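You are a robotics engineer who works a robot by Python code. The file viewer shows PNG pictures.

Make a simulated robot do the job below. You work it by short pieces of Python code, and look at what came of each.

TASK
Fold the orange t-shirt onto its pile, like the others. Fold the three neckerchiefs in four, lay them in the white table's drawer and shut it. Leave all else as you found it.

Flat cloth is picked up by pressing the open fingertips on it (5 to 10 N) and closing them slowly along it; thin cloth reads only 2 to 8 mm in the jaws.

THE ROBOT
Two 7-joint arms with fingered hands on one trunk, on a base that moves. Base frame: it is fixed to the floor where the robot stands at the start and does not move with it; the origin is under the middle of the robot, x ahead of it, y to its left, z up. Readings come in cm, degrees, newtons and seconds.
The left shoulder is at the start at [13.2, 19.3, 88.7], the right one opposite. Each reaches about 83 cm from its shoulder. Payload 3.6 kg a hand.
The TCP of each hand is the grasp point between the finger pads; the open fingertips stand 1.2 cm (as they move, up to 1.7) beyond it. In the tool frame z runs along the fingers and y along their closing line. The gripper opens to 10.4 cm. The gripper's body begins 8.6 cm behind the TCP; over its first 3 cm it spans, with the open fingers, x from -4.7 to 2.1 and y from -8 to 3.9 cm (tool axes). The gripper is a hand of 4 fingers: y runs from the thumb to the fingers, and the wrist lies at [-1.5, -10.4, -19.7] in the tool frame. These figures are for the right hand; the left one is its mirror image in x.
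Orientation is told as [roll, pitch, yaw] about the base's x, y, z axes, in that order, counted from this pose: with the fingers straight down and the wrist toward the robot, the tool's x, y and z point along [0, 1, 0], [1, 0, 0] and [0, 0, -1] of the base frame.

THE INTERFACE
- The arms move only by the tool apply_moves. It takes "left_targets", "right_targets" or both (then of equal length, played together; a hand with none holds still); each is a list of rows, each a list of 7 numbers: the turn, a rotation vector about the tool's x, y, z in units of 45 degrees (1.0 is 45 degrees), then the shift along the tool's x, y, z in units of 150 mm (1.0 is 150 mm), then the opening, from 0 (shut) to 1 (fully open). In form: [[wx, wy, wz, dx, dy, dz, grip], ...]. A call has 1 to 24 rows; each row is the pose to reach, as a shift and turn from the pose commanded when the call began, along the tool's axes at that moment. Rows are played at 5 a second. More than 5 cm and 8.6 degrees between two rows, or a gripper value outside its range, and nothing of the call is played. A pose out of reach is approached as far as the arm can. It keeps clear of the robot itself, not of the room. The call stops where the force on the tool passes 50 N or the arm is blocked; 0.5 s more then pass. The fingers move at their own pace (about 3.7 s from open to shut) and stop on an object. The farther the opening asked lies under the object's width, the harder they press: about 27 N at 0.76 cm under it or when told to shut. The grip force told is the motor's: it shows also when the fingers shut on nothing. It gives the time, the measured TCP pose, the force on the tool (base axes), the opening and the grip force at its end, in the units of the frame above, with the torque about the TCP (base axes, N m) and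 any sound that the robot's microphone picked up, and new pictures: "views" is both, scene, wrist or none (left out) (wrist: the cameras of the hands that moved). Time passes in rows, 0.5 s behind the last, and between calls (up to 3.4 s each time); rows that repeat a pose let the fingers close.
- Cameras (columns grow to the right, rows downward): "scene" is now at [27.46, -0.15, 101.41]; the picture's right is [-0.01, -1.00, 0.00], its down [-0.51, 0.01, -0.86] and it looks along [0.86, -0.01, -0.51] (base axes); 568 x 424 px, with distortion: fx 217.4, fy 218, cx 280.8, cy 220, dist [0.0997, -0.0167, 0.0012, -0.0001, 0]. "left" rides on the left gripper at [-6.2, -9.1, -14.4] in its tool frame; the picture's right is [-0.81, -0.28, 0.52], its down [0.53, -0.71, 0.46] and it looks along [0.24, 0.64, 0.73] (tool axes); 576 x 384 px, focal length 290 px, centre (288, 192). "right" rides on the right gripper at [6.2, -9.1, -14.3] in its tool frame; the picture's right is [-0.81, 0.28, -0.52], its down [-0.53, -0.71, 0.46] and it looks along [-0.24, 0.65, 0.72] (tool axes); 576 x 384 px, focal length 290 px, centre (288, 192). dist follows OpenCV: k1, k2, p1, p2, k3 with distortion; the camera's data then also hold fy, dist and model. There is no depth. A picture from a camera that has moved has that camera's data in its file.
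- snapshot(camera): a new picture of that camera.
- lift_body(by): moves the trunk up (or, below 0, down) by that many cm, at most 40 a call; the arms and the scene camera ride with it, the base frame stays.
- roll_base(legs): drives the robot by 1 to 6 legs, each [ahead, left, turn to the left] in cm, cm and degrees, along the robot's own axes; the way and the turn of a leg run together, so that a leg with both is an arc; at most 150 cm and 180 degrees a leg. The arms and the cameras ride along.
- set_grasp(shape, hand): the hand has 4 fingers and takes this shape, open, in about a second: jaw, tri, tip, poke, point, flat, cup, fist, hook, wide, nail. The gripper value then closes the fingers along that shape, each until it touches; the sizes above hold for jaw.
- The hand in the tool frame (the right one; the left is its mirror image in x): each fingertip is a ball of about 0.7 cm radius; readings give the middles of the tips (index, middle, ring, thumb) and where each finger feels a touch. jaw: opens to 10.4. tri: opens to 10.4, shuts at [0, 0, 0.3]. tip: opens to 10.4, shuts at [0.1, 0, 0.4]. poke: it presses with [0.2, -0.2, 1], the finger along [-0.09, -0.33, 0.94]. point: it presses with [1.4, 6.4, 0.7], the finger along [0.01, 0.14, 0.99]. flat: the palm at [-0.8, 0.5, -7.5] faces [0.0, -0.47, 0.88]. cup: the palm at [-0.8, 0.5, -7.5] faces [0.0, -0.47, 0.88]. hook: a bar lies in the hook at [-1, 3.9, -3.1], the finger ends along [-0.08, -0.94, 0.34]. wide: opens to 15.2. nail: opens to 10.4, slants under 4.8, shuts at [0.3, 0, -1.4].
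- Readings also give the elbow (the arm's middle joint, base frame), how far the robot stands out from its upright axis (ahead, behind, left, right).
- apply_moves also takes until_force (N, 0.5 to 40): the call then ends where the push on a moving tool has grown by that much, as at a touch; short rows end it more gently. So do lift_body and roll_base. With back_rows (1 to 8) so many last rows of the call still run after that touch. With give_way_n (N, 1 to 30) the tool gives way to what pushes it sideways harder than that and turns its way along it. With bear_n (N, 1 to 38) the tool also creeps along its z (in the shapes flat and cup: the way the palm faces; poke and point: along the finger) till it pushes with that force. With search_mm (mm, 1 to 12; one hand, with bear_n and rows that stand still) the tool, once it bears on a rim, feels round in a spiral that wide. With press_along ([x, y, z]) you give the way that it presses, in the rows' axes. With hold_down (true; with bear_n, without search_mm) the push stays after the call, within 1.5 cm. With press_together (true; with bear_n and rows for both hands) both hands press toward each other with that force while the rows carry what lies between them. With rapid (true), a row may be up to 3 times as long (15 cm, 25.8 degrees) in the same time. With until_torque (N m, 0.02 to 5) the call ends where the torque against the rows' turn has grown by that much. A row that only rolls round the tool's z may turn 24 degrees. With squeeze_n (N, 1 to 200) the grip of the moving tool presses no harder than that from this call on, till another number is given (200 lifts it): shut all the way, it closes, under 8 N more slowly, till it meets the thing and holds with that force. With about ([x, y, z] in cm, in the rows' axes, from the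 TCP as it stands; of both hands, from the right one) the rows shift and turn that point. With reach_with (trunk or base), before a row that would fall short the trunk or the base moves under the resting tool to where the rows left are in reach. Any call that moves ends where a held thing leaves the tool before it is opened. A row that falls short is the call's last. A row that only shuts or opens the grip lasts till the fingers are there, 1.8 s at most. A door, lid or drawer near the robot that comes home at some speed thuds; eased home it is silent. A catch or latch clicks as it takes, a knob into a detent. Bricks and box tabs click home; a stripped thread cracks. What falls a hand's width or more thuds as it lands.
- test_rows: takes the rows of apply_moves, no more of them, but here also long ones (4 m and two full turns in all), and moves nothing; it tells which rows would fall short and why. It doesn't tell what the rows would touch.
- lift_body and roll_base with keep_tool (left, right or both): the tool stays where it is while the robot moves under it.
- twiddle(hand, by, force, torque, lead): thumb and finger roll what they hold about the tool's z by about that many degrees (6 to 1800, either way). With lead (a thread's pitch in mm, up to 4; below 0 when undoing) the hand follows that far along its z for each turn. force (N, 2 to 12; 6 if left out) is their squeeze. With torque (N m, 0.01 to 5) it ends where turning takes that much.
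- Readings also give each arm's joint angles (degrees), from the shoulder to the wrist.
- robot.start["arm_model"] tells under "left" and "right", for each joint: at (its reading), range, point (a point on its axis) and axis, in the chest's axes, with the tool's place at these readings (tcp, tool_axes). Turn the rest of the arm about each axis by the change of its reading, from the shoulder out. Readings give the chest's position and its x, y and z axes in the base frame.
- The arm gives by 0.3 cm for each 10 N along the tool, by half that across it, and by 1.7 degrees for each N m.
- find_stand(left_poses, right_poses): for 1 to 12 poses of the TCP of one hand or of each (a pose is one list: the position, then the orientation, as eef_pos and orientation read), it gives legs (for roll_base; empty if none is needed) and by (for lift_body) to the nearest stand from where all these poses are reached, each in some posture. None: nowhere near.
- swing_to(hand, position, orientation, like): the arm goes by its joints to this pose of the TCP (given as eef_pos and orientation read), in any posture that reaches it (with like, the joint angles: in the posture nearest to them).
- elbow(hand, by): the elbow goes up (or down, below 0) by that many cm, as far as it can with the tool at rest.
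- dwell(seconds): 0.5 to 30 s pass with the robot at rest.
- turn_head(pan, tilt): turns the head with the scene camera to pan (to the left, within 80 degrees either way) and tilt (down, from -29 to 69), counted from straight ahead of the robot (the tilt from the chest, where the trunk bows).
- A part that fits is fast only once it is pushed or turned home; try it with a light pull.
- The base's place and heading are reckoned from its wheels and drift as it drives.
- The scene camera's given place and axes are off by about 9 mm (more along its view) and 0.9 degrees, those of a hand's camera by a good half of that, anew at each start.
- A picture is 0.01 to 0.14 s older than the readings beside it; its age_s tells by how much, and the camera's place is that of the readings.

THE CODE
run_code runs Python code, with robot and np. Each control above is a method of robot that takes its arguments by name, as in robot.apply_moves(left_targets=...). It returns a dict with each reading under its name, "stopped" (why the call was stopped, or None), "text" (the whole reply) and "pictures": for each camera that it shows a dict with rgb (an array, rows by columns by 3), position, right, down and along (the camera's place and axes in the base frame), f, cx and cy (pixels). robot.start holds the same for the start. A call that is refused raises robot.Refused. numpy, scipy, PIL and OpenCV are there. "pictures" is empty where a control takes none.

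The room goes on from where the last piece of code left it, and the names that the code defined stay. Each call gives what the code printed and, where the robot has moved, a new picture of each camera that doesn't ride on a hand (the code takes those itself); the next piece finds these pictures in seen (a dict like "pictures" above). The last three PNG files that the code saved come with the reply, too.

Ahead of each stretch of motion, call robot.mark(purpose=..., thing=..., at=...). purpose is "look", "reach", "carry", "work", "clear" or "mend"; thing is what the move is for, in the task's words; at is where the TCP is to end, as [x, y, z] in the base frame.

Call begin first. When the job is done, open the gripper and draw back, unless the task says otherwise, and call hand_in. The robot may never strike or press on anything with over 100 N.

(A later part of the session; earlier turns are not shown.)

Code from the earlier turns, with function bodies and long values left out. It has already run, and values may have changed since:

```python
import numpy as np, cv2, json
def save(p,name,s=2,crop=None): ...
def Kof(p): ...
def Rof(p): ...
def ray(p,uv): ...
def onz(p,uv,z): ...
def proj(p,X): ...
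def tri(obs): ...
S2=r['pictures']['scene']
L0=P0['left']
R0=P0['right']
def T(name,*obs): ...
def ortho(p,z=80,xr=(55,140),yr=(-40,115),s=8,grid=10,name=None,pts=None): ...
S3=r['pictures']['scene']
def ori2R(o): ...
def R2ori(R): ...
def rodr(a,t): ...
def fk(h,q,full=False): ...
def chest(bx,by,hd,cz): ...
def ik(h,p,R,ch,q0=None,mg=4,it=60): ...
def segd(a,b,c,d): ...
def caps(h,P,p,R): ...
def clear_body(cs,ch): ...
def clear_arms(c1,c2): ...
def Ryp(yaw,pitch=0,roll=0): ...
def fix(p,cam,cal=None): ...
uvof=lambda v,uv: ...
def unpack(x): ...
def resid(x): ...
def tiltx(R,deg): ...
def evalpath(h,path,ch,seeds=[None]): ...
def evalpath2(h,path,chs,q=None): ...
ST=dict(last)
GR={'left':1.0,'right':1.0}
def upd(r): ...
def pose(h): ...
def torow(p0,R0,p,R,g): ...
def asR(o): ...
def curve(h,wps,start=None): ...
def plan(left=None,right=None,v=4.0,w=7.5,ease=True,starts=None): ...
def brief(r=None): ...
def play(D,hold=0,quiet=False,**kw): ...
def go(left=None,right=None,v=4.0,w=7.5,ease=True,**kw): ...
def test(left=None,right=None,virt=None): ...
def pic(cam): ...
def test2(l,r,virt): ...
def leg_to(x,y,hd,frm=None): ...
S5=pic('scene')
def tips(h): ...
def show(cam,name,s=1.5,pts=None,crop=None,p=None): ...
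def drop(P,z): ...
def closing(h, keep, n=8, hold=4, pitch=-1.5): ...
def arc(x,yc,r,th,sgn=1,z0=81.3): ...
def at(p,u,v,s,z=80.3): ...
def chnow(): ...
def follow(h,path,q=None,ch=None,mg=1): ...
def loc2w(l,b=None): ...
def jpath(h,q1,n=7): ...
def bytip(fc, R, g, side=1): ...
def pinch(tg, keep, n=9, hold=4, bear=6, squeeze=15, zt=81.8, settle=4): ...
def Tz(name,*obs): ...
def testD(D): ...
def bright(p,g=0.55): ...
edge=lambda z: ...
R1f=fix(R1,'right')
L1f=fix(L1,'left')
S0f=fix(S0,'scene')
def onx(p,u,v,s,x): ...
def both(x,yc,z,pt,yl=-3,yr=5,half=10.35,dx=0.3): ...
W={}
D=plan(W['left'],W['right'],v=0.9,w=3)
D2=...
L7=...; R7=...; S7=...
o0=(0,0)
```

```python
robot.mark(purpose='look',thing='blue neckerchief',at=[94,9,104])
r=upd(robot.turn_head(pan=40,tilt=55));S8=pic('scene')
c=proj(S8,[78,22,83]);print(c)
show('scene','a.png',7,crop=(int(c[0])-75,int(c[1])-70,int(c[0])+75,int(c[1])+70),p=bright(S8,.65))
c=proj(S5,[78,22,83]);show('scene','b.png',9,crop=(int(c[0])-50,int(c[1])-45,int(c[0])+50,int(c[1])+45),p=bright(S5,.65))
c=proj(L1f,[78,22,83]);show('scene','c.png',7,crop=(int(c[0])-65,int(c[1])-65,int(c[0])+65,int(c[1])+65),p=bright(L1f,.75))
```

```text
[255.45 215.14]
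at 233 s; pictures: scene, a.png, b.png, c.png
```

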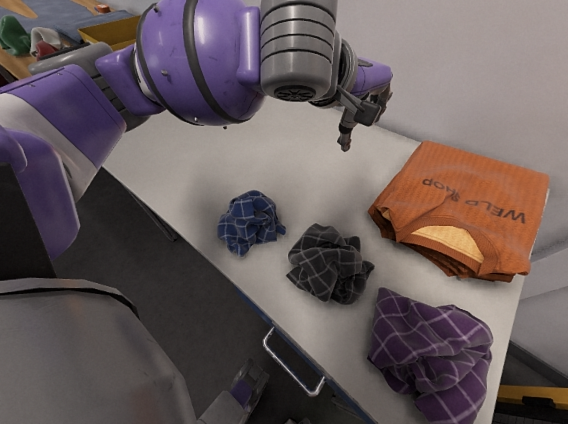

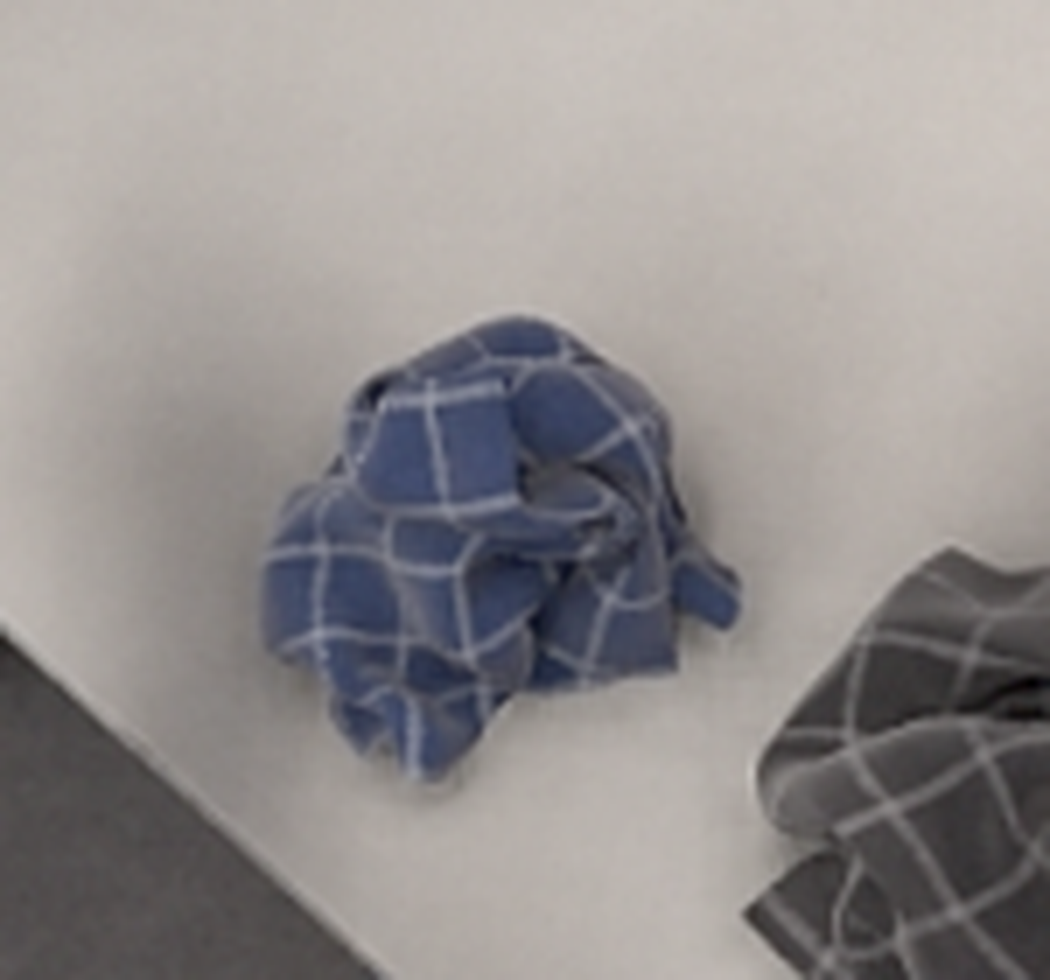

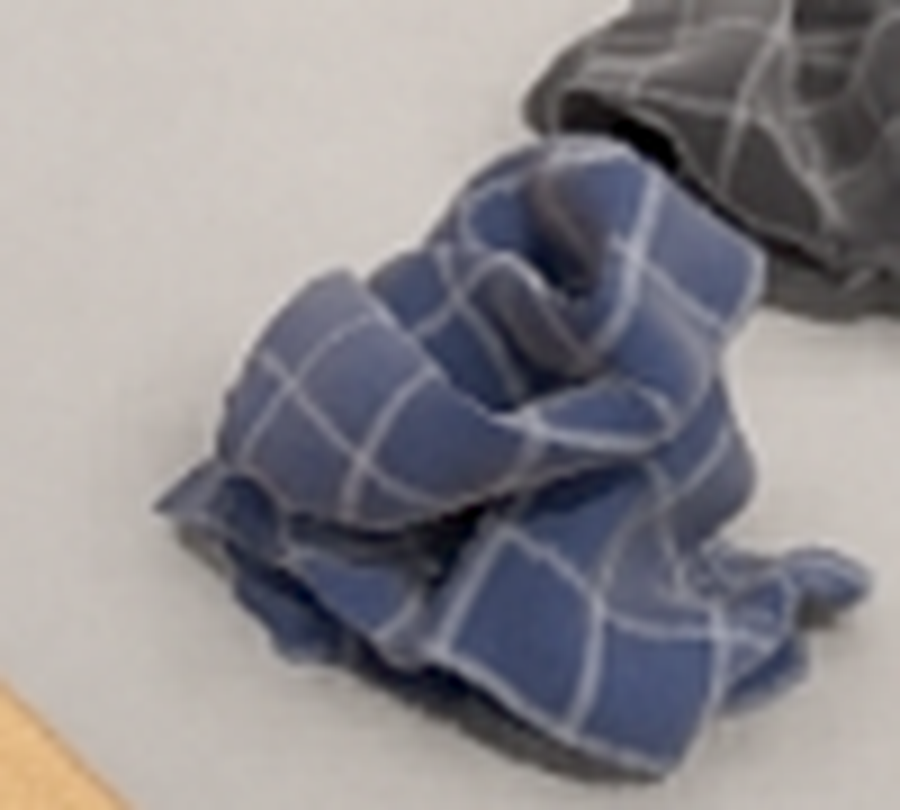

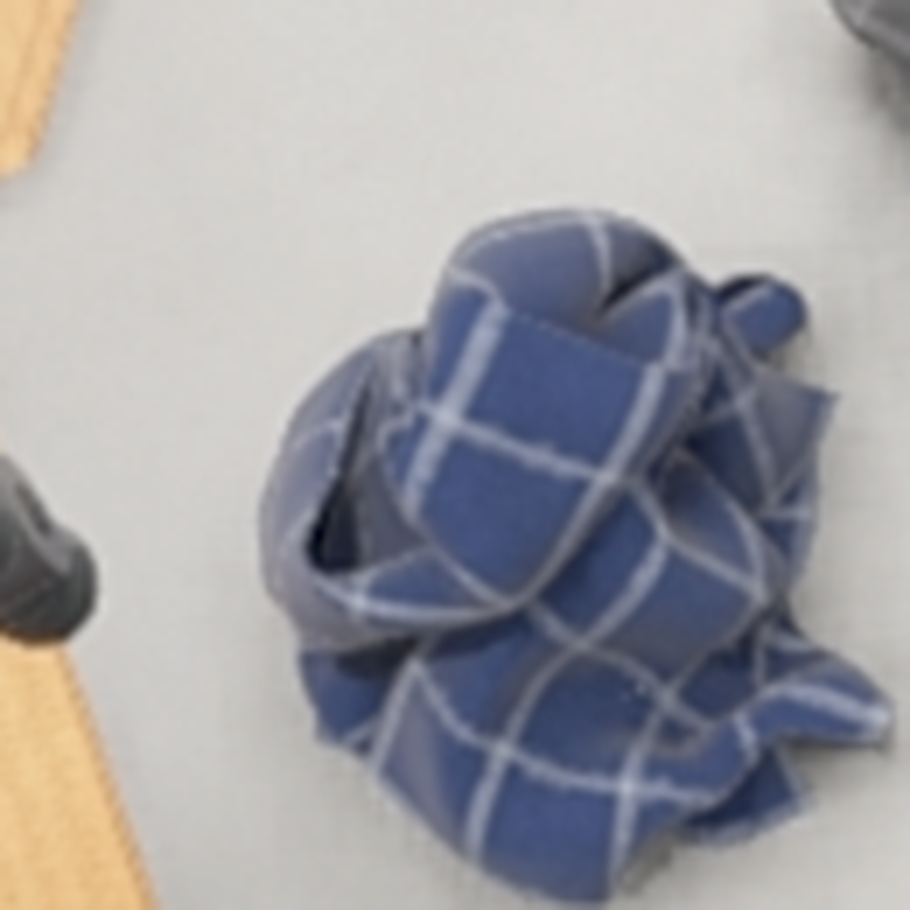

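```python
R0f=fix(R0,'right');S3f=fix(S3,'scene');L0f=fix(L0,'left');S2f=fix(S2,'scene')
Tz('handle R bend',(R1f,207,495,2,o0),(R0f,178,255,1.5,o0),(S3f,627,299,2,o0),(S0f,822,689,2.5,o0))
Tz('handle L bend',(R1f,45,412,2,o0),(L1f,1055,450,2,o0),(L0f,825,180,1.5,o0),(S0f,655,689,2.5,o0))
Tz('handle R foot',(R1f,243,462,2,o0),(R0f,217,226,1.5,o0),(S0f,816,653,2.5,o0))
print(at(S8,266,346,1,68.5),at(S8,313,394,1,68.5))
for b,cz in [((-2,28,1.4),110),((-6,22,1.4),110),((0,30,1.4),114)]:
    print(b);follow('right',[([55,-2,95],Ryp(0,-30)),([52,-3,72],Ryp(0,-55)),([59,-3,68.5],Ryp(0,-55)),([42,-3,68.5],Ryp(0,-55)),([26,-3,68.5],Ryp(0,-55))],ch=chest(*b,cz))
```

```text
handle R bend [ 58.44 -10.76  69.34] [0.25 0.09 0.16 0.32]
handle L bend [58.61  2.32 69.31] [0.05 0.06 0.11 0.08]
handle R foot [ 62.08 -11.27  69.66] [0.17 0.17 0.07]
[60.01  2.16 68.5 ] [ 60.54 -10.7   68.5 ]
(-2, 28, 1.4)
r [55 -2 95] [ 48.  47.   4. 127.  31. -71.  26.] e0.0 elb [ 16. -14.  89.]
r [52 -3 72] [17. 20.  7. 99.  4.  8. 17.] e0.0 elb [ 1. -2. 80.]
r [59.  -3.  68.5] [32. 20.  2. 79.  3. 14. 16.] e0.0 elb [ 9. -2. 80.]
r [42.  -3.  68.5] [  1.  17.  11. 103.   5.  20.  16.] e0.0 elb [-7. -1. 82.]
r [26.  -3.  68.5] [-24.  12.  16. 108.   5.  39.  16.] e0.0 elb [-17.   1.  90.]
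(-6, 22, 1.4)
r [55 -2 95] [ 61.  38. -10. 122.  21. -75.  29.] e0.0 elb [ 17. -16.  88.]
r [52 -3 72] [ 25.  10.   5.  97. -22.   4.  33.] e0.0 elb [ 1. -3. 78.]
r [59.  -3.  68.5] [ 39.   7.   6.  74. -24.  12.  30.] e0.0 elb [ 9. -1. 79.]
r [42.  -3.  68.5] [  9.   5.  10. 103. -23.  15.  31.] e0.0 elb [-8. -0. 79.]
r [26.  -3.  68.5] [-17.  -3.  16. 112. -21.  33.  29.] e0.0 elb [-19.   3.  87.]
(0, 30, 1.4)
r [55 -2 95] [ 34.  48.   9. 127.  31. -61.  25.] e0.0 elb [ 13. -12.  93.]
r [52 -3 72] [14. 22.  6. 90.  9. 17. 14.] e0.0 elb [ 3. -1. 85.]
r [59.  -3.  68.5] [30. 22. -1. 68.  8. 24. 15.] e0.0 elb [11. -1. 84.]
r [42.  -3.  68.5] [-1. 20.  9. 92. 10. 29. 13.] e0.0 elb [-4. -0. 87.]
r [26.  -3.  68.5] [-23.  16.  13.  96.  10.  48.  13.] e0.0 elb [-14.   1.  93.]
at 233 s; pictures: none, as the robot has not moved
```

```python
import inspect
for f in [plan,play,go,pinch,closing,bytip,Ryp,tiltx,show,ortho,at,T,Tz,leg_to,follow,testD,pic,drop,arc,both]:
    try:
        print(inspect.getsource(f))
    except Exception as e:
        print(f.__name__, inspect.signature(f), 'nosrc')
print(ST['text'] if 'text' in ST else ST.keys())
S9=pic('scene'); show('scene','s9',2,p=S9)
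```

```text
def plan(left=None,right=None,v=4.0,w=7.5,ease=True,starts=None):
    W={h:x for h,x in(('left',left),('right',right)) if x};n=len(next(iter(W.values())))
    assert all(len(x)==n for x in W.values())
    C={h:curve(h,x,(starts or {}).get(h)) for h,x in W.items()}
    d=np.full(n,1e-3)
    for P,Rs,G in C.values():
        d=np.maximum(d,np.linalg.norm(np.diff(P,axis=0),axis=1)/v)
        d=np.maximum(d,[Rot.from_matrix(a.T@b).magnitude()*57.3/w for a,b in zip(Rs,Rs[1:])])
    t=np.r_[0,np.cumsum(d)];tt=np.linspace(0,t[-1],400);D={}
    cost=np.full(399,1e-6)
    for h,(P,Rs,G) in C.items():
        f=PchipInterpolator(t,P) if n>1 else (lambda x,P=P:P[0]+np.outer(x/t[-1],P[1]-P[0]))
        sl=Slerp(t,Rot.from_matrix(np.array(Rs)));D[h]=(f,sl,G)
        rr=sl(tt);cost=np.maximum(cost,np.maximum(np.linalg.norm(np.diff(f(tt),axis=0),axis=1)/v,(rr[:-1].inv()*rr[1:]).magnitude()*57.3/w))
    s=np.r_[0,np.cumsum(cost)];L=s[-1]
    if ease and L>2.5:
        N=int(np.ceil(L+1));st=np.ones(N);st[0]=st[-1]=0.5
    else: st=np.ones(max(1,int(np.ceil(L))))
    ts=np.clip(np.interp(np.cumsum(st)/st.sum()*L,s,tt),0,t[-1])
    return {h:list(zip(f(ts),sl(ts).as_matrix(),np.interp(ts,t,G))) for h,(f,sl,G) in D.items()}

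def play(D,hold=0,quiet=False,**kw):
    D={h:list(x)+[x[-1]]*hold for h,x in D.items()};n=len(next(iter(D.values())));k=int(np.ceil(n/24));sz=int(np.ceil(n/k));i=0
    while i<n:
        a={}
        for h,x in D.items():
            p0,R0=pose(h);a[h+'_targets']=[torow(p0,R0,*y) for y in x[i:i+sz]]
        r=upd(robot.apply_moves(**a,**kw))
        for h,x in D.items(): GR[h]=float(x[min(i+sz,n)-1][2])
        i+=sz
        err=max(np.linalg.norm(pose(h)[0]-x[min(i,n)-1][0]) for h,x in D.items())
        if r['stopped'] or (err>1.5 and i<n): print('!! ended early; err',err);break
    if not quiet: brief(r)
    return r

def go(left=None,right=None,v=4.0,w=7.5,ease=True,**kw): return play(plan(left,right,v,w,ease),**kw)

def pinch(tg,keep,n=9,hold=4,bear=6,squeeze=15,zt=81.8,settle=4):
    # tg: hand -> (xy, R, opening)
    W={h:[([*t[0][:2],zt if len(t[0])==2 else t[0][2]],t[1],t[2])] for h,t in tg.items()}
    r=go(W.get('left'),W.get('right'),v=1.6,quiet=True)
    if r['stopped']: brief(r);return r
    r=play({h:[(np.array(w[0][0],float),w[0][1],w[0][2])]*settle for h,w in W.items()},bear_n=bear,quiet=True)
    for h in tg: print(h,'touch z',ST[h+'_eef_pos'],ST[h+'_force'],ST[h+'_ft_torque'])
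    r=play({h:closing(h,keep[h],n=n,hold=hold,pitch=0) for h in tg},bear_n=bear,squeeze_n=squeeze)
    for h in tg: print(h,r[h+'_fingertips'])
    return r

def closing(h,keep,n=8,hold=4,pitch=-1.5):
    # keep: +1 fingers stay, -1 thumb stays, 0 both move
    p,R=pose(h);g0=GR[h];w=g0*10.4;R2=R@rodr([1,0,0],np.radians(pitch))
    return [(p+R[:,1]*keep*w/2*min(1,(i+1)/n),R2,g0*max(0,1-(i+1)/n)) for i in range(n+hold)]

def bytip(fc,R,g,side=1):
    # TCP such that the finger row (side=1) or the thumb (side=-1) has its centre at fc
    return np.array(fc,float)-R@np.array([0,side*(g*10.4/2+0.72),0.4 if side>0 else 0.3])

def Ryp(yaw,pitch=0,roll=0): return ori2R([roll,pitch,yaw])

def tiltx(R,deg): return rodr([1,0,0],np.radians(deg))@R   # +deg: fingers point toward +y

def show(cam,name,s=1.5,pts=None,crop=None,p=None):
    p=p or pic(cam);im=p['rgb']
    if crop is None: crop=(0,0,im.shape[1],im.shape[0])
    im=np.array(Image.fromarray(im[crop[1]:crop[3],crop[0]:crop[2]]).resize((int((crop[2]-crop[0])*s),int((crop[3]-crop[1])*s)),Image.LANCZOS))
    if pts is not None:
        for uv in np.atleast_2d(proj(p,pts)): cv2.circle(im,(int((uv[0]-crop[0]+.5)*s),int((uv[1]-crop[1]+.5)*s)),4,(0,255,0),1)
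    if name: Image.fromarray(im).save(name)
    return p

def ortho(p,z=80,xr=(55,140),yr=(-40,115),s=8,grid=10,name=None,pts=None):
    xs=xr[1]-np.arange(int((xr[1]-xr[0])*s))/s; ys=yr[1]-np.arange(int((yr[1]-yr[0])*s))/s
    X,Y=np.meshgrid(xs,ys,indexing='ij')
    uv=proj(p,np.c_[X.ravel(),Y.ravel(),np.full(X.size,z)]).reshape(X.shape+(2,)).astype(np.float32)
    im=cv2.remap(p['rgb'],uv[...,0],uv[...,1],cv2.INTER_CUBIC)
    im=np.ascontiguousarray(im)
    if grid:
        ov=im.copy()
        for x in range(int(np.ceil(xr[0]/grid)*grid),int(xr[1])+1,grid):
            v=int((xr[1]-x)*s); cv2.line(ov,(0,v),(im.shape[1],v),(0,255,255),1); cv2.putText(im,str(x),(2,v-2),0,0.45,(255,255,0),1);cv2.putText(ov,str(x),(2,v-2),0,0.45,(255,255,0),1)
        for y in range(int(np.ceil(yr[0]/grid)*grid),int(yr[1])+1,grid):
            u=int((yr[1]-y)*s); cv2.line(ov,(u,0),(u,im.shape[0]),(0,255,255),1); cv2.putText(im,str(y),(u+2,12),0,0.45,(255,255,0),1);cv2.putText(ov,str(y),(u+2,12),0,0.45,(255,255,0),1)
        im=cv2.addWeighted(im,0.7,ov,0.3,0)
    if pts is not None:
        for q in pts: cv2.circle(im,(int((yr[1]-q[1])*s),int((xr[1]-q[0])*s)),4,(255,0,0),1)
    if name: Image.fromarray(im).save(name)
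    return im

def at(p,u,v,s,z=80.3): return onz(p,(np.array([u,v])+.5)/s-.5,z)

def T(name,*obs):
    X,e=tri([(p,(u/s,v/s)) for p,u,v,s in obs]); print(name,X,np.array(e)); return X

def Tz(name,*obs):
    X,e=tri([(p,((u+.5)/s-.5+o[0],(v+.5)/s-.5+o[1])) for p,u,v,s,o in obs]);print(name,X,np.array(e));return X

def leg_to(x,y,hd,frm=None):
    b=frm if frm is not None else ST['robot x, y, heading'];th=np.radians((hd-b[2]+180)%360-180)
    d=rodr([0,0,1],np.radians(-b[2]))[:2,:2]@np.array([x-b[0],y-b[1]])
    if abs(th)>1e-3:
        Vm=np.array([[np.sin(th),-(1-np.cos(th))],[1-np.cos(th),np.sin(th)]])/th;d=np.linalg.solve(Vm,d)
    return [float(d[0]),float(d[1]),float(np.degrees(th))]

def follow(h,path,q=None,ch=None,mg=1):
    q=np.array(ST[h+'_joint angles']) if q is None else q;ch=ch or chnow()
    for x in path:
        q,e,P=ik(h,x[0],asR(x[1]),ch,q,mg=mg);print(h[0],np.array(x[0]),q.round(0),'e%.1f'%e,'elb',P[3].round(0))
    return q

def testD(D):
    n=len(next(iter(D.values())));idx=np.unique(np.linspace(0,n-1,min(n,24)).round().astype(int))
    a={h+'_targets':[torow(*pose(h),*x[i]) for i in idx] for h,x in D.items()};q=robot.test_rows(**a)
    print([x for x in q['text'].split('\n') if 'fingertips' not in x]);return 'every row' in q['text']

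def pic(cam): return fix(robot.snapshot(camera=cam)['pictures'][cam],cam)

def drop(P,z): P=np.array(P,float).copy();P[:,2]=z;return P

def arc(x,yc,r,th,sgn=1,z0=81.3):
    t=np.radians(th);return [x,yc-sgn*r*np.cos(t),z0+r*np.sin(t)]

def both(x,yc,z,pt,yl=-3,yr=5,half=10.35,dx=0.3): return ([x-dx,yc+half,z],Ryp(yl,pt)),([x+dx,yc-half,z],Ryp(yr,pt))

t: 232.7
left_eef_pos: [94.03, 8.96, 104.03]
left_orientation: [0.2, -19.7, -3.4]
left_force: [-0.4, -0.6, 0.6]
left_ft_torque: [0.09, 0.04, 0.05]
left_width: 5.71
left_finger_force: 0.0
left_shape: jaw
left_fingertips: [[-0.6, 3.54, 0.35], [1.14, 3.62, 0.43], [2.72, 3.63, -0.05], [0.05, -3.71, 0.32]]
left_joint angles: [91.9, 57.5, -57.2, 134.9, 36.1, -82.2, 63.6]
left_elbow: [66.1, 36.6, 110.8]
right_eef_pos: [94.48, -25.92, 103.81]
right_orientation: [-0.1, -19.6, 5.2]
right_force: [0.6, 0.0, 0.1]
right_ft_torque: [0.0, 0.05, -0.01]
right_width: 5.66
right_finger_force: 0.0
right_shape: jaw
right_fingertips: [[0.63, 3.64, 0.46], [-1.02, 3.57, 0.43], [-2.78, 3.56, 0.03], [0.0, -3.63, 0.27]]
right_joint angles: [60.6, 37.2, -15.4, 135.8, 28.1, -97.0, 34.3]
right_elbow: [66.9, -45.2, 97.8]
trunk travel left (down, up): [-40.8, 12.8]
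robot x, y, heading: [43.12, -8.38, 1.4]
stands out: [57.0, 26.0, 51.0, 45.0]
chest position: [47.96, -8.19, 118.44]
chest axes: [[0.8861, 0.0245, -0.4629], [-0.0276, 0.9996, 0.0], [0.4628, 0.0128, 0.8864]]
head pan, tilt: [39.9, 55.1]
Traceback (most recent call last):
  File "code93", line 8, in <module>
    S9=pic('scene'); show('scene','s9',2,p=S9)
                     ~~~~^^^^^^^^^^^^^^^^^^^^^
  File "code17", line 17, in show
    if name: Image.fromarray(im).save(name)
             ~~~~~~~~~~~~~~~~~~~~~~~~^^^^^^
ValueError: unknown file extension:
at 233 s; pictures: none, as the robot has not moved
```

```python
S9=pic('scene'); show('scene','s9.png',2,p=S9)
L9=pic('left');R9=pic('right');show('left','l9.png',1.8,p=L9);show('right','r9.png',1.8,p=R9)
```

```text
at 233 s; pictures: s9.png, l9.png, r9.png
```

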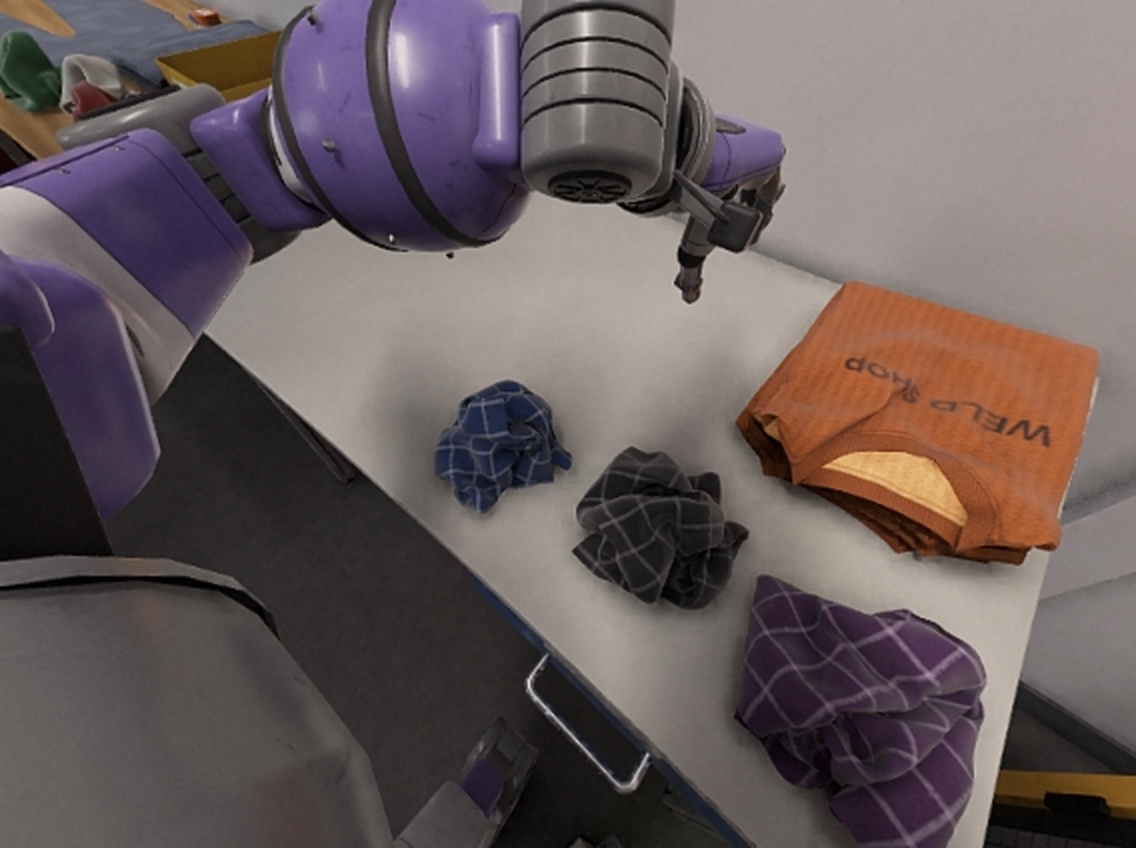

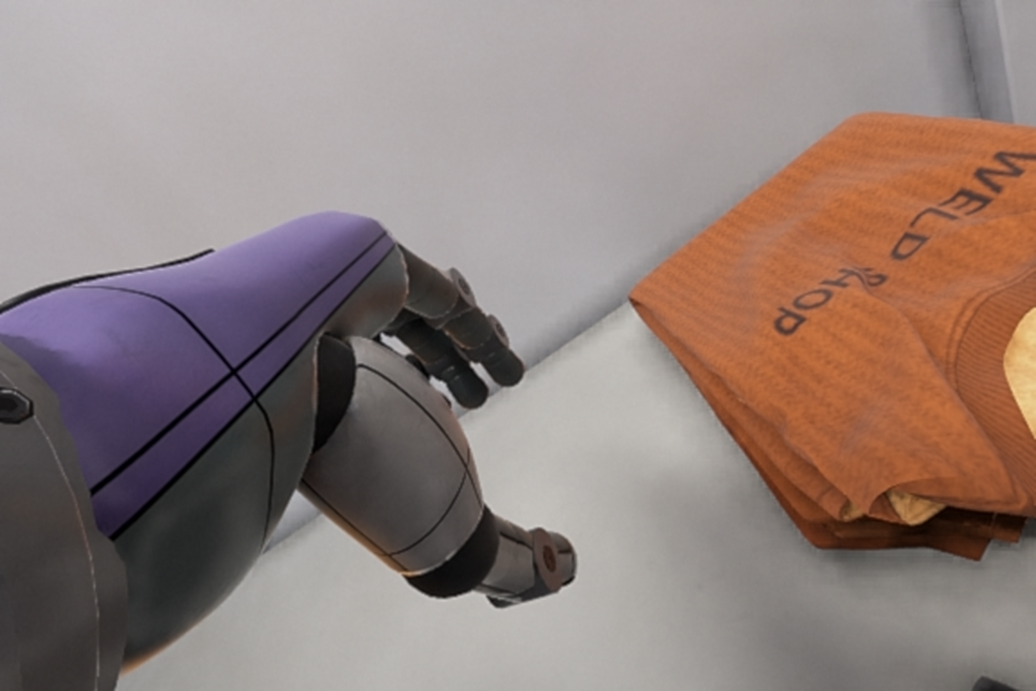

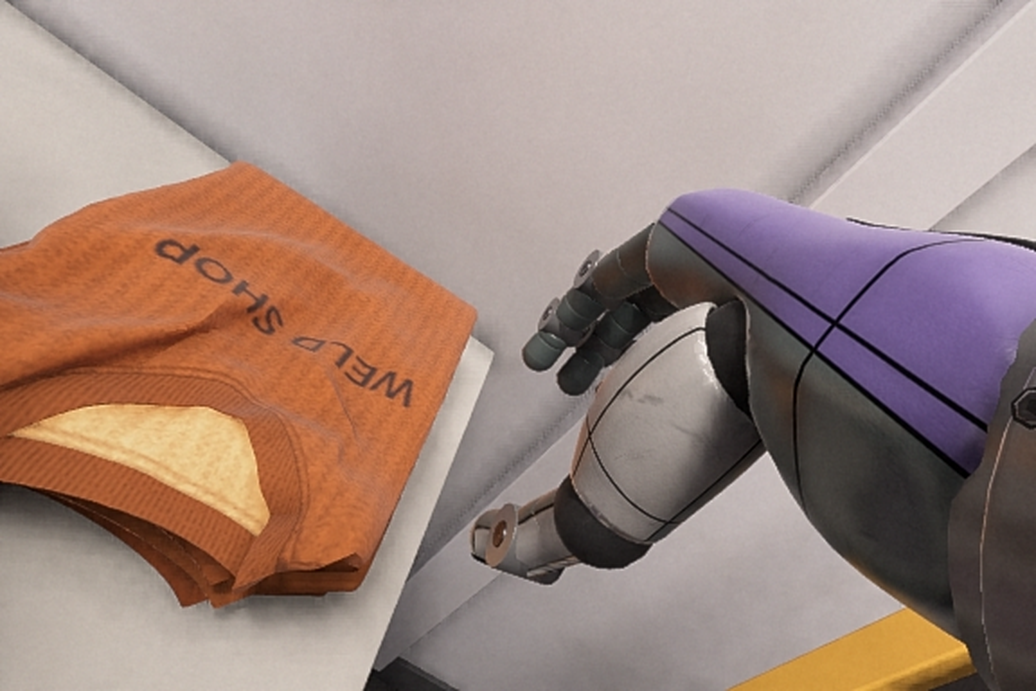

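```python
for z in (69.3,):
    print([at(S9,u,v,2,z).round(1) for u,v in[(531,686),(626,789),(548,655),(647,758)]])
for cz in (118.4,112):
    ch=chest(-2,26,1.4,cz); print('cz',cz)
    follow('right',[([50,0,95],Ryp(3,-30)),([52,-2,80],Ryp(1.4,-45)),([55,-3,72.5],Ryp(1.4,-55)),([60,-3,69],Ryp(1.4,-55)),([50,-3.2,69],Ryp(1.4,-55)),([40,-3.4,69],Ryp(1.4,-55)),([30,-3.6,69],Ryp(1.4,-55)),([22,-3.8,69],Ryp(1.4,-55))],ch=ch)
ortho(S9,83,(60,100),(-35,40),14,10,'o9.png');
```

```text
[array([60.3,  2.6, 69.3]), array([ 60.4, -10.6,  69.3]), array([63.9,  3.3, 69.3]), array([ 63.9, -10.8,  69.3])]
cz 118.4
r [50  0 95] [ 25.  44.   2. 133.  19. -58.  31.] e0.0 elb [  8. -15.  95.]
r [52 -2 80] [ 14.  24.   2. 105.  -4.  -9.  28.] e0.0 elb [ 2. -6. 89.]
r [55.  -3.  72.5] [24. 14.  5. 73. -9. 22. 23.] e0.0 elb [ 7. -1. 87.]
r [60 -3 69] [ 39.  12.   4.  48. -10.  33.  20.] e0.0 elb [15.  0. 88.]
r [50.  -3.2 69. ] [19. 12.  7. 71. -9. 30. 21.] e0.0 elb [ 4. -0. 87.]
r [40.  -3.4 69. ] [ 2. 11. 10. 83. -7. 35. 21.] e0.0 elb [-5.  0. 89.]
r [30.  -3.6 69. ] [-12.   9.  13.  87.  -6.  44.  20.] e0.0 elb [-12.   1.  92.]
r [22.  -3.8 69. ] [-21.   7.  15.  86.  -5.  54.  19.] e0.0 elb [-16.   2.  95.]
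cz 112
r [50  0 95] [ 37.  46.   5. 138.  28. -71.  31.] e0.0 elb [ 12. -16.  90.]
r [52 -2 80] [ 17.  27.   5. 117.   4. -21.  24.] e0.0 elb [ 2. -8. 84.]
r [55.  -3.  72.5] [23. 18.  4. 91. -2.  9. 21.] e0.0 elb [ 5. -3. 81.]
r [60 -3 69] [34. 17.  1. 73. -3. 17. 20.] e0.0 elb [11. -2. 81.]
r [50.  -3.2 69. ] [15. 16.  6. 91. -2. 17. 19.] e0.0 elb [ 1. -2. 81.]
r [40.  -3.4 69. ] [ -2.  14.  11. 101.  -1.  24.  19.] e0.0 elb [-8. -2. 84.]
r [30.  -3.6 69. ] [-17.  11.  14. 105.  -1.  35.  18.] e0.0 elb [-15.  -0.  89.]
r [22.  -3.8 69. ] [-28.   9.  16. 104.  -0.  47.  18.] e0.0 elb [-19.   1.  93.]
at 233 s; pictures: o9.png
```

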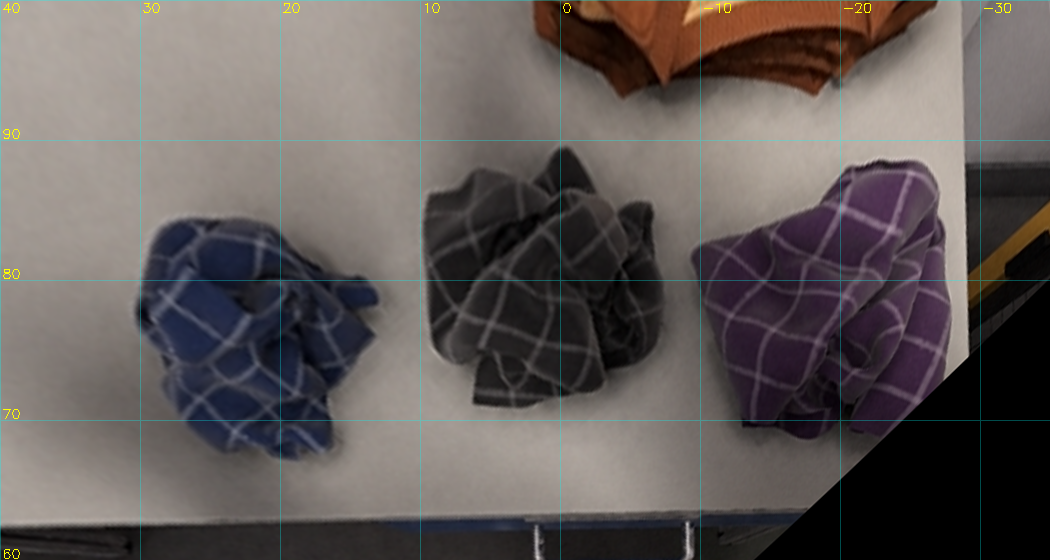

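```python
robot.mark(purpose='reach',thing="white table's drawer handle",at=[60,-4,69.3])
r=upd(robot.roll_base(legs=[leg_to(-1,24,1.4)]));brief(r)
r=upd(robot.turn_head(pan=-15,tilt=30))
S10=pic('scene');show('scene','s10.png',2,p=S10,pts=[[60.3,2.6,69.3],[60.4,-10.6,69.3],[64,0,80],[63,45,80]])
R10=pic('right');show('right','r10.png',1.8,p=R10);L10=pic('left');show('left','l10.png',1.8,p=L10)
```

```text
t 236.1 stop: None base [-1.67, 23.97, 1.6] chest [3.03, 24.2, 118.44]
  l [49.12, 41.34, 104.11] [0.1, -19.8, -3.3] F [-1.1, -0.5, 1.1] w 5.71 0.1 q [91.9, 57.5, -57.2, 134.8, 36.2, -82.2, 63.6]
  r [49.58, 6.48, 103.89] [-0.1, -19.7, 5.3] F [0.5, 0.8, 0.1] w 5.66 0.1 q [60.6, 37.2, -15.5, 135.9, 28.0, -97.0, 34.3]
at 238 s; pictures: scene, s10.png, r10.png, l10.png
```

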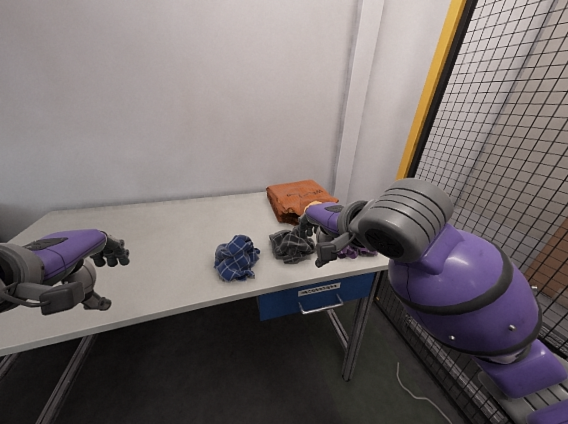

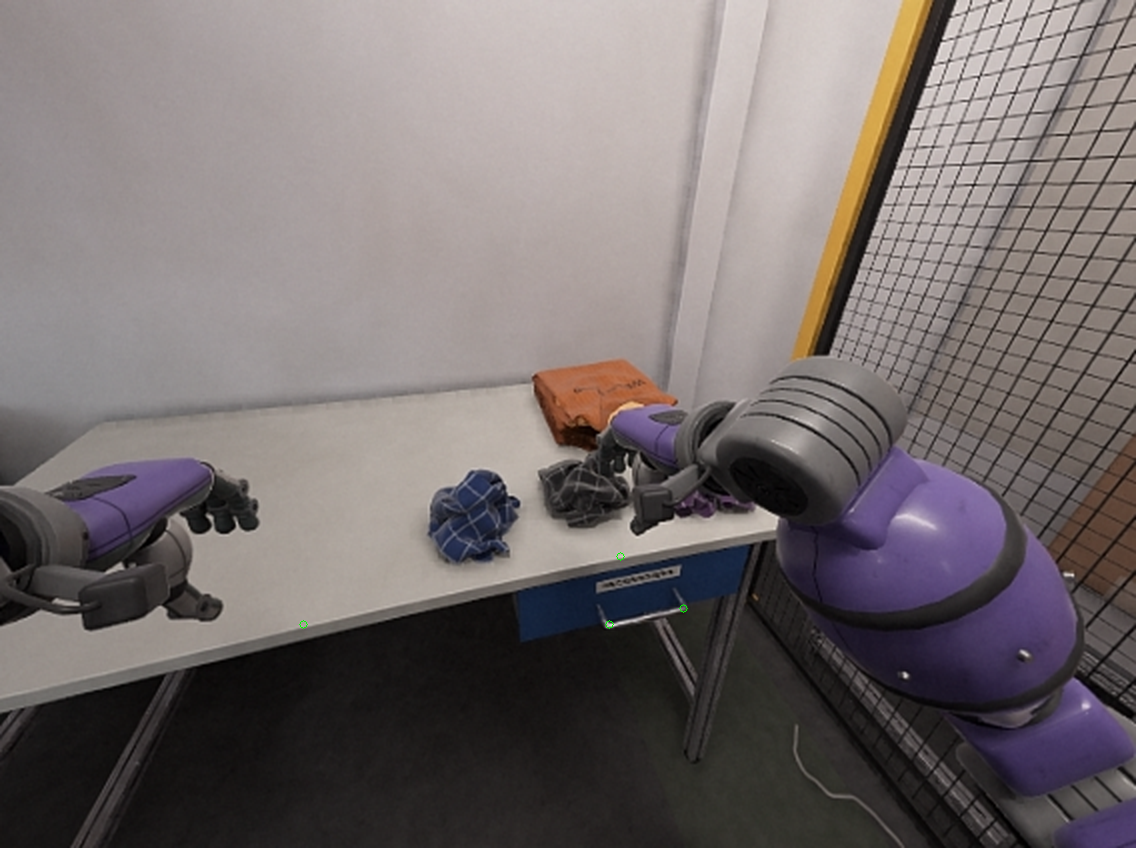

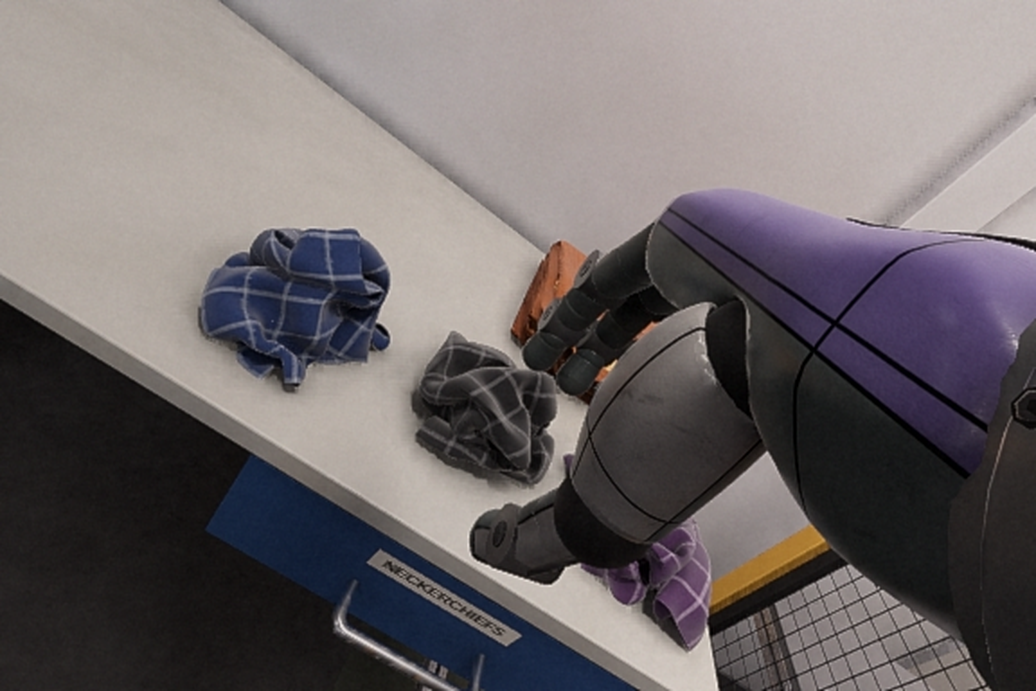

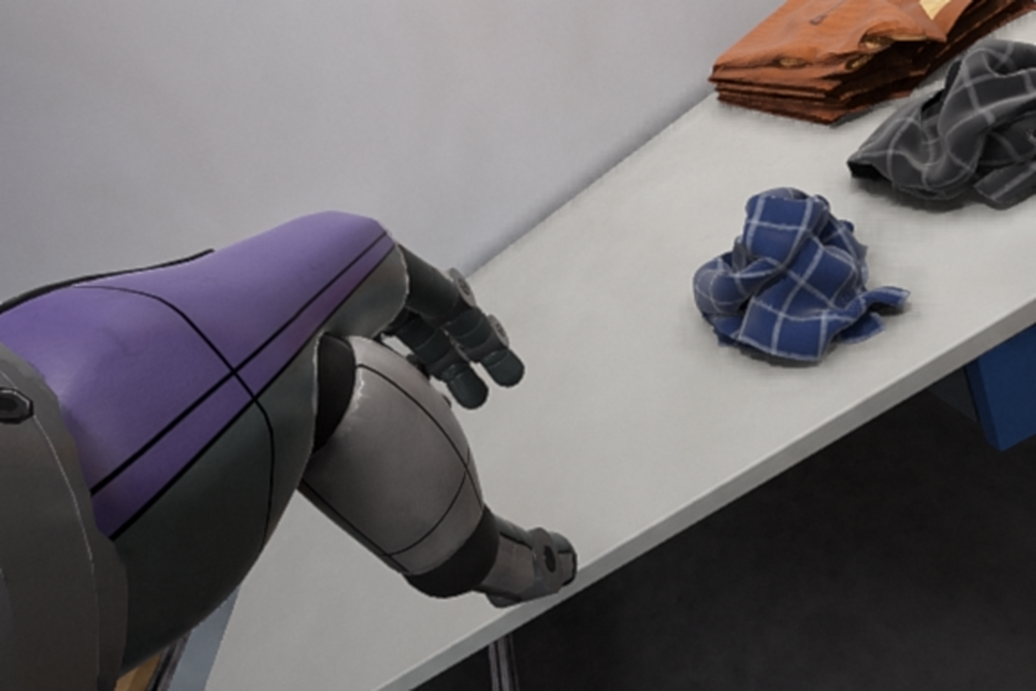

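```python
T('hl',(S10,611,625,2),(R10,340,626,1.8))
T('hl post',(S10,600,605,2),(R10,355,581,1.8))
T('hr post',(S10,676,591,2),(R10,480,656,1.8))
print([at(S10,u,v,2,69.3).round(1) for u,v in[(611,625),(683,608)]])
print([at(S10,u,v,2,80).round(1) for u,v in[(10,697),(300,624),(500,581),(760,532)]])
Rh=Ryp(1.4,-60)
D=plan(right=[([48,2,90],Ryp(3,-38),0.48),([50,-3,77],Ryp(1.4,-57),0.38),([55.2,-3.6,72.2],Rh,0.35)],v=4.5)
if testD(D):
    play(D)
    S11=pic('scene');R11=pic('right')
    hb=[[60.3,2.6,69.3],[60.4,-10.6,69.3],[60.35,-3.5,69.3]]
    show('scene','s11.png',4,p=S11,pts=hb,crop=(220,220,420,380));show('right','r11.png',1.8,p=R11,pts=hb)
```

```text
hl [59.47  2.67 70.16] [0.17 0.17]
hl post [62.91  3.4  70.9 ] [0.18 0.18]
hr post [ 65.66 -12.13  66.86] [0.23 0.23]
[array([60.1,  2.3, 69.3]), array([ 60.4, -10.6,  69.3])]
[array([61.8, 72.5, 80. ]), array([63.1, 45.4, 80. ]), array([63.4, 19.2, 80. ]), array([ 64. , -24.9,  80. ])]
['every row is in reach']
t 240.6 stop: None base [-1.63, 23.94, 1.6] chest [3.22, 24.09, 118.44]
  l [49.3, 41.25, 104.05] [0.2, -19.7, -3.3] F [-0.5, -0.4, 0.7] w 5.71 0.1 q [91.9, 57.5, -57.2, 134.8, 36.2, -82.3, 63.5]
  r [55.18, -3.61, 72.19] [-0.3, -59.9, 1.8] F [1.1, 0.1, -0.4] w 3.77 0.2 q [27.0, 6.3, 13.2, 67.0, -23.0, 32.7, 27.4]
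   > right joints allow a turn about the tool's z of: [60.0, -270.0]
at 241 s; pictures: scene, s11.png, r11.png
```

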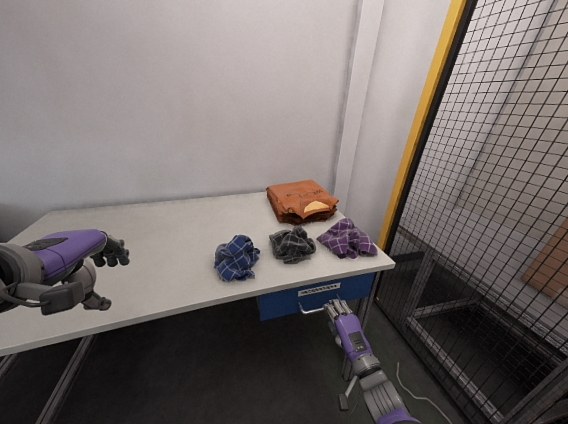

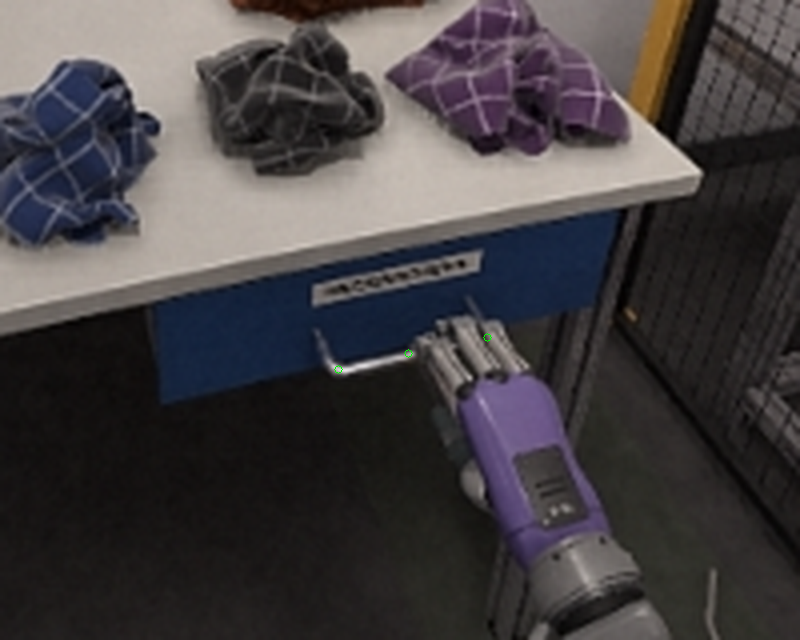

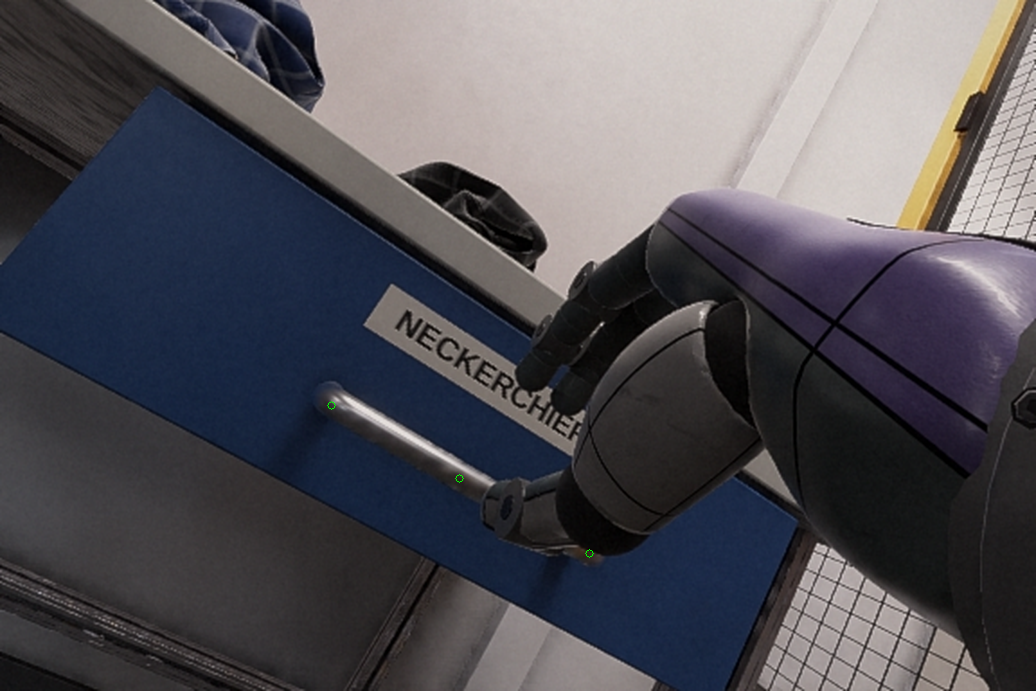

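```python
Tz('hl',(S11,339,369,4,(220,220)),(R11,331,400,1.8,o0))
r=go(right=[([60.6,-3.4,69.2],Rh,0.33)],v=1.5,until_force=8)
if not r['stopped']:
    p,R=pose('right')
    r=play({'right':[(p,Rh,0.0)]*2},squeeze_n=27)
    print(r['right_fingertips'],[l for l in r['text'].split('\n') if 'touch' in l or 'sound' in l])
    R12=pic('right');show('right','r12.png',1.8,p=R12,pts=hb)
```

```text
hl [60.1   2.67 69.5 ] [0.05 0.05]
t 243.6 stop: None base [-1.63, 23.94, 1.6] chest [3.21, 24.09, 118.44]
  l [49.29, 41.25, 104.05] [0.2, -19.7, -3.3] F [-0.4, -0.5, 0.7] w 5.71 0.0 q [91.9, 57.5, -57.2, 134.8, 36.2, -82.3, 63.5]
  r [60.51, -3.38, 69.19] [0.3, -60.0, 1.0] F [1.0, -0.1, -0.2] w 3.5 0.1 q [43.8, 6.7, 14.7, 38.3, -22.0, 44.4, 20.5]
   > right joints allow a turn about the tool's z of: [70.0, -280.0]
t 244.5 stop: None base [-1.63, 23.94, 1.6] chest [3.22, 24.1, 118.44]
  l [49.3, 41.25, 104.05] [0.2, -19.7, -3.3] F [-0.6, -0.5, 0.6] w 5.71 0.1 q [91.9, 57.5, -57.2, 134.8, 36.2, -82.3, 63.5]
  r [60.51, -3.35, 69.19] [0.3, -60.0, 1.0] F [0.9, -0.2, -0.4] w 1.6 0.0 q [43.8, 6.7, 14.7, 38.4, -22.1, 44.3, 20.5]
   > right joints allow a turn about the tool's z of: [70.0, -280.0]
[[0.5, 1.32, 0.38], [-1.08, 1.35, 0.37], [-2.72, 1.47, 0.03], [0.05, -1.59, 0.3]] []
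at 245 s; pictures: scene, r12.png
```

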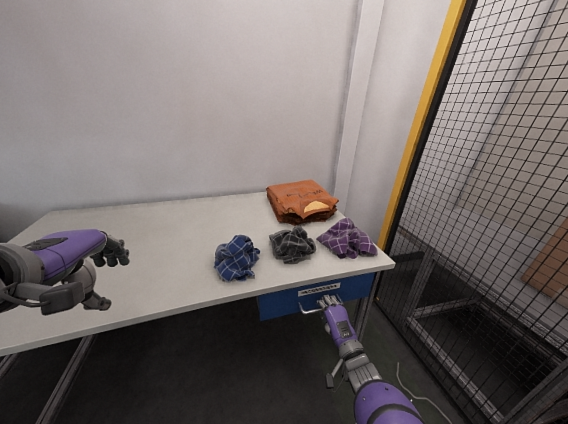

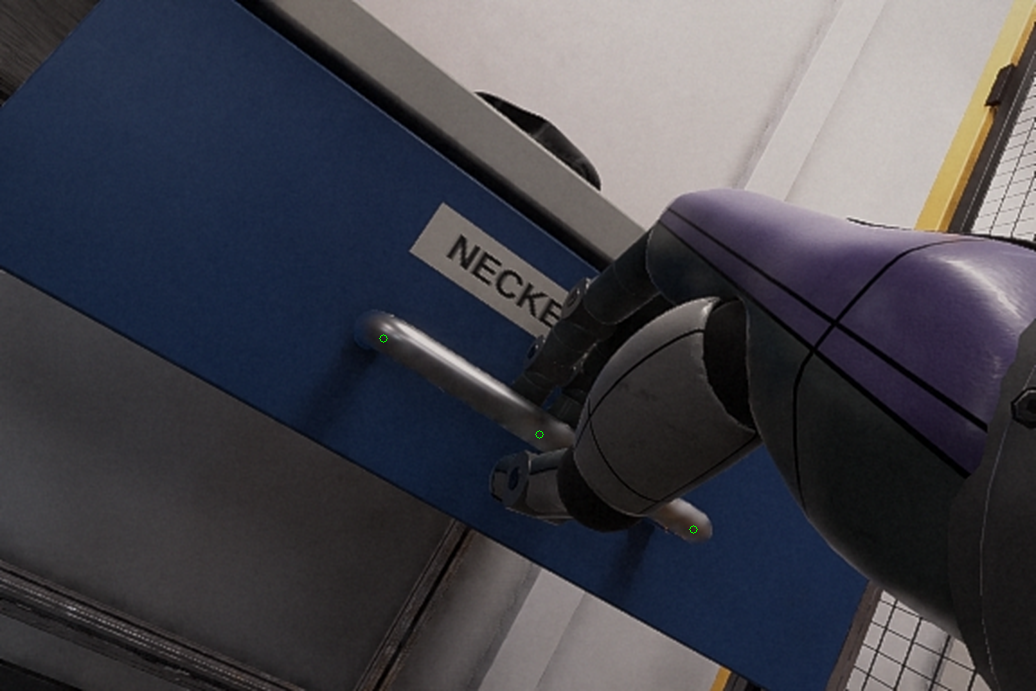

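```python
robot.mark(purpose='work',thing="white table's drawer (pull open)",at=[32,-4,69.2])
p,R=pose('right');p_h0=p.copy()
nd=np.array([-np.cos(np.radians(1.3)),-np.sin(np.radians(1.3)),0])
seq=[(p,Rh,0.0)]*3+[(p+nd*d,Rh,0.0) for d in (0.4,1.2,2.5,4.2,6.2,8.2,10.2,12.2,14.2,16,17.5,18.5,19)]
r=play({'right':seq},give_way_n=8)
print(r['right_fingertips'],[l for l in r['text'].split('\n') if 'touch' in l or 'sound' in l])
S12=pic('scene');show('scene','s12.png',4,p=S12,crop=(220,220,460,424))
```

```text
t 248.3 stop: None base [-1.63, 23.94, 1.6] chest [3.3, 24.06, 118.43]
  l [49.37, 41.22, 104.02] [0.2, -19.7, -3.3] F [-0.3, -0.5, 0.9] w 5.71 0.1 q [91.9, 57.5, -57.2, 134.8, 36.2, -82.3, 63.5]
  r [41.69, -3.85, 68.76] [-0.2, -60.1, 1.5] F [3.9, 1.2, -7.8] w 0.14 27.0 q [8.0, 3.6, 16.4, 75.5, -18.7, 43.4, 24.4]
   > right_touch: [[0.61, 0.3, -0.38], -, [-2.77, 0.41, -0.76], [0.13, -0.26, -0.6]]
   > right joints allow a turn about the tool's z of: [10.0, -190.0]
[[0.63, 0.34, 0.21], [-1.01, 0.15, 0.04], [-2.73, 0.42, -0.11], [-0.04, -0.54, 0.12]] ['right_touch: [[0.61, 0.3, -0.38], -, [-2.77, 0.41, -0.76], [0.13, -0.26, -0.6]]']
at 248 s; pictures: scene, s12.png
```

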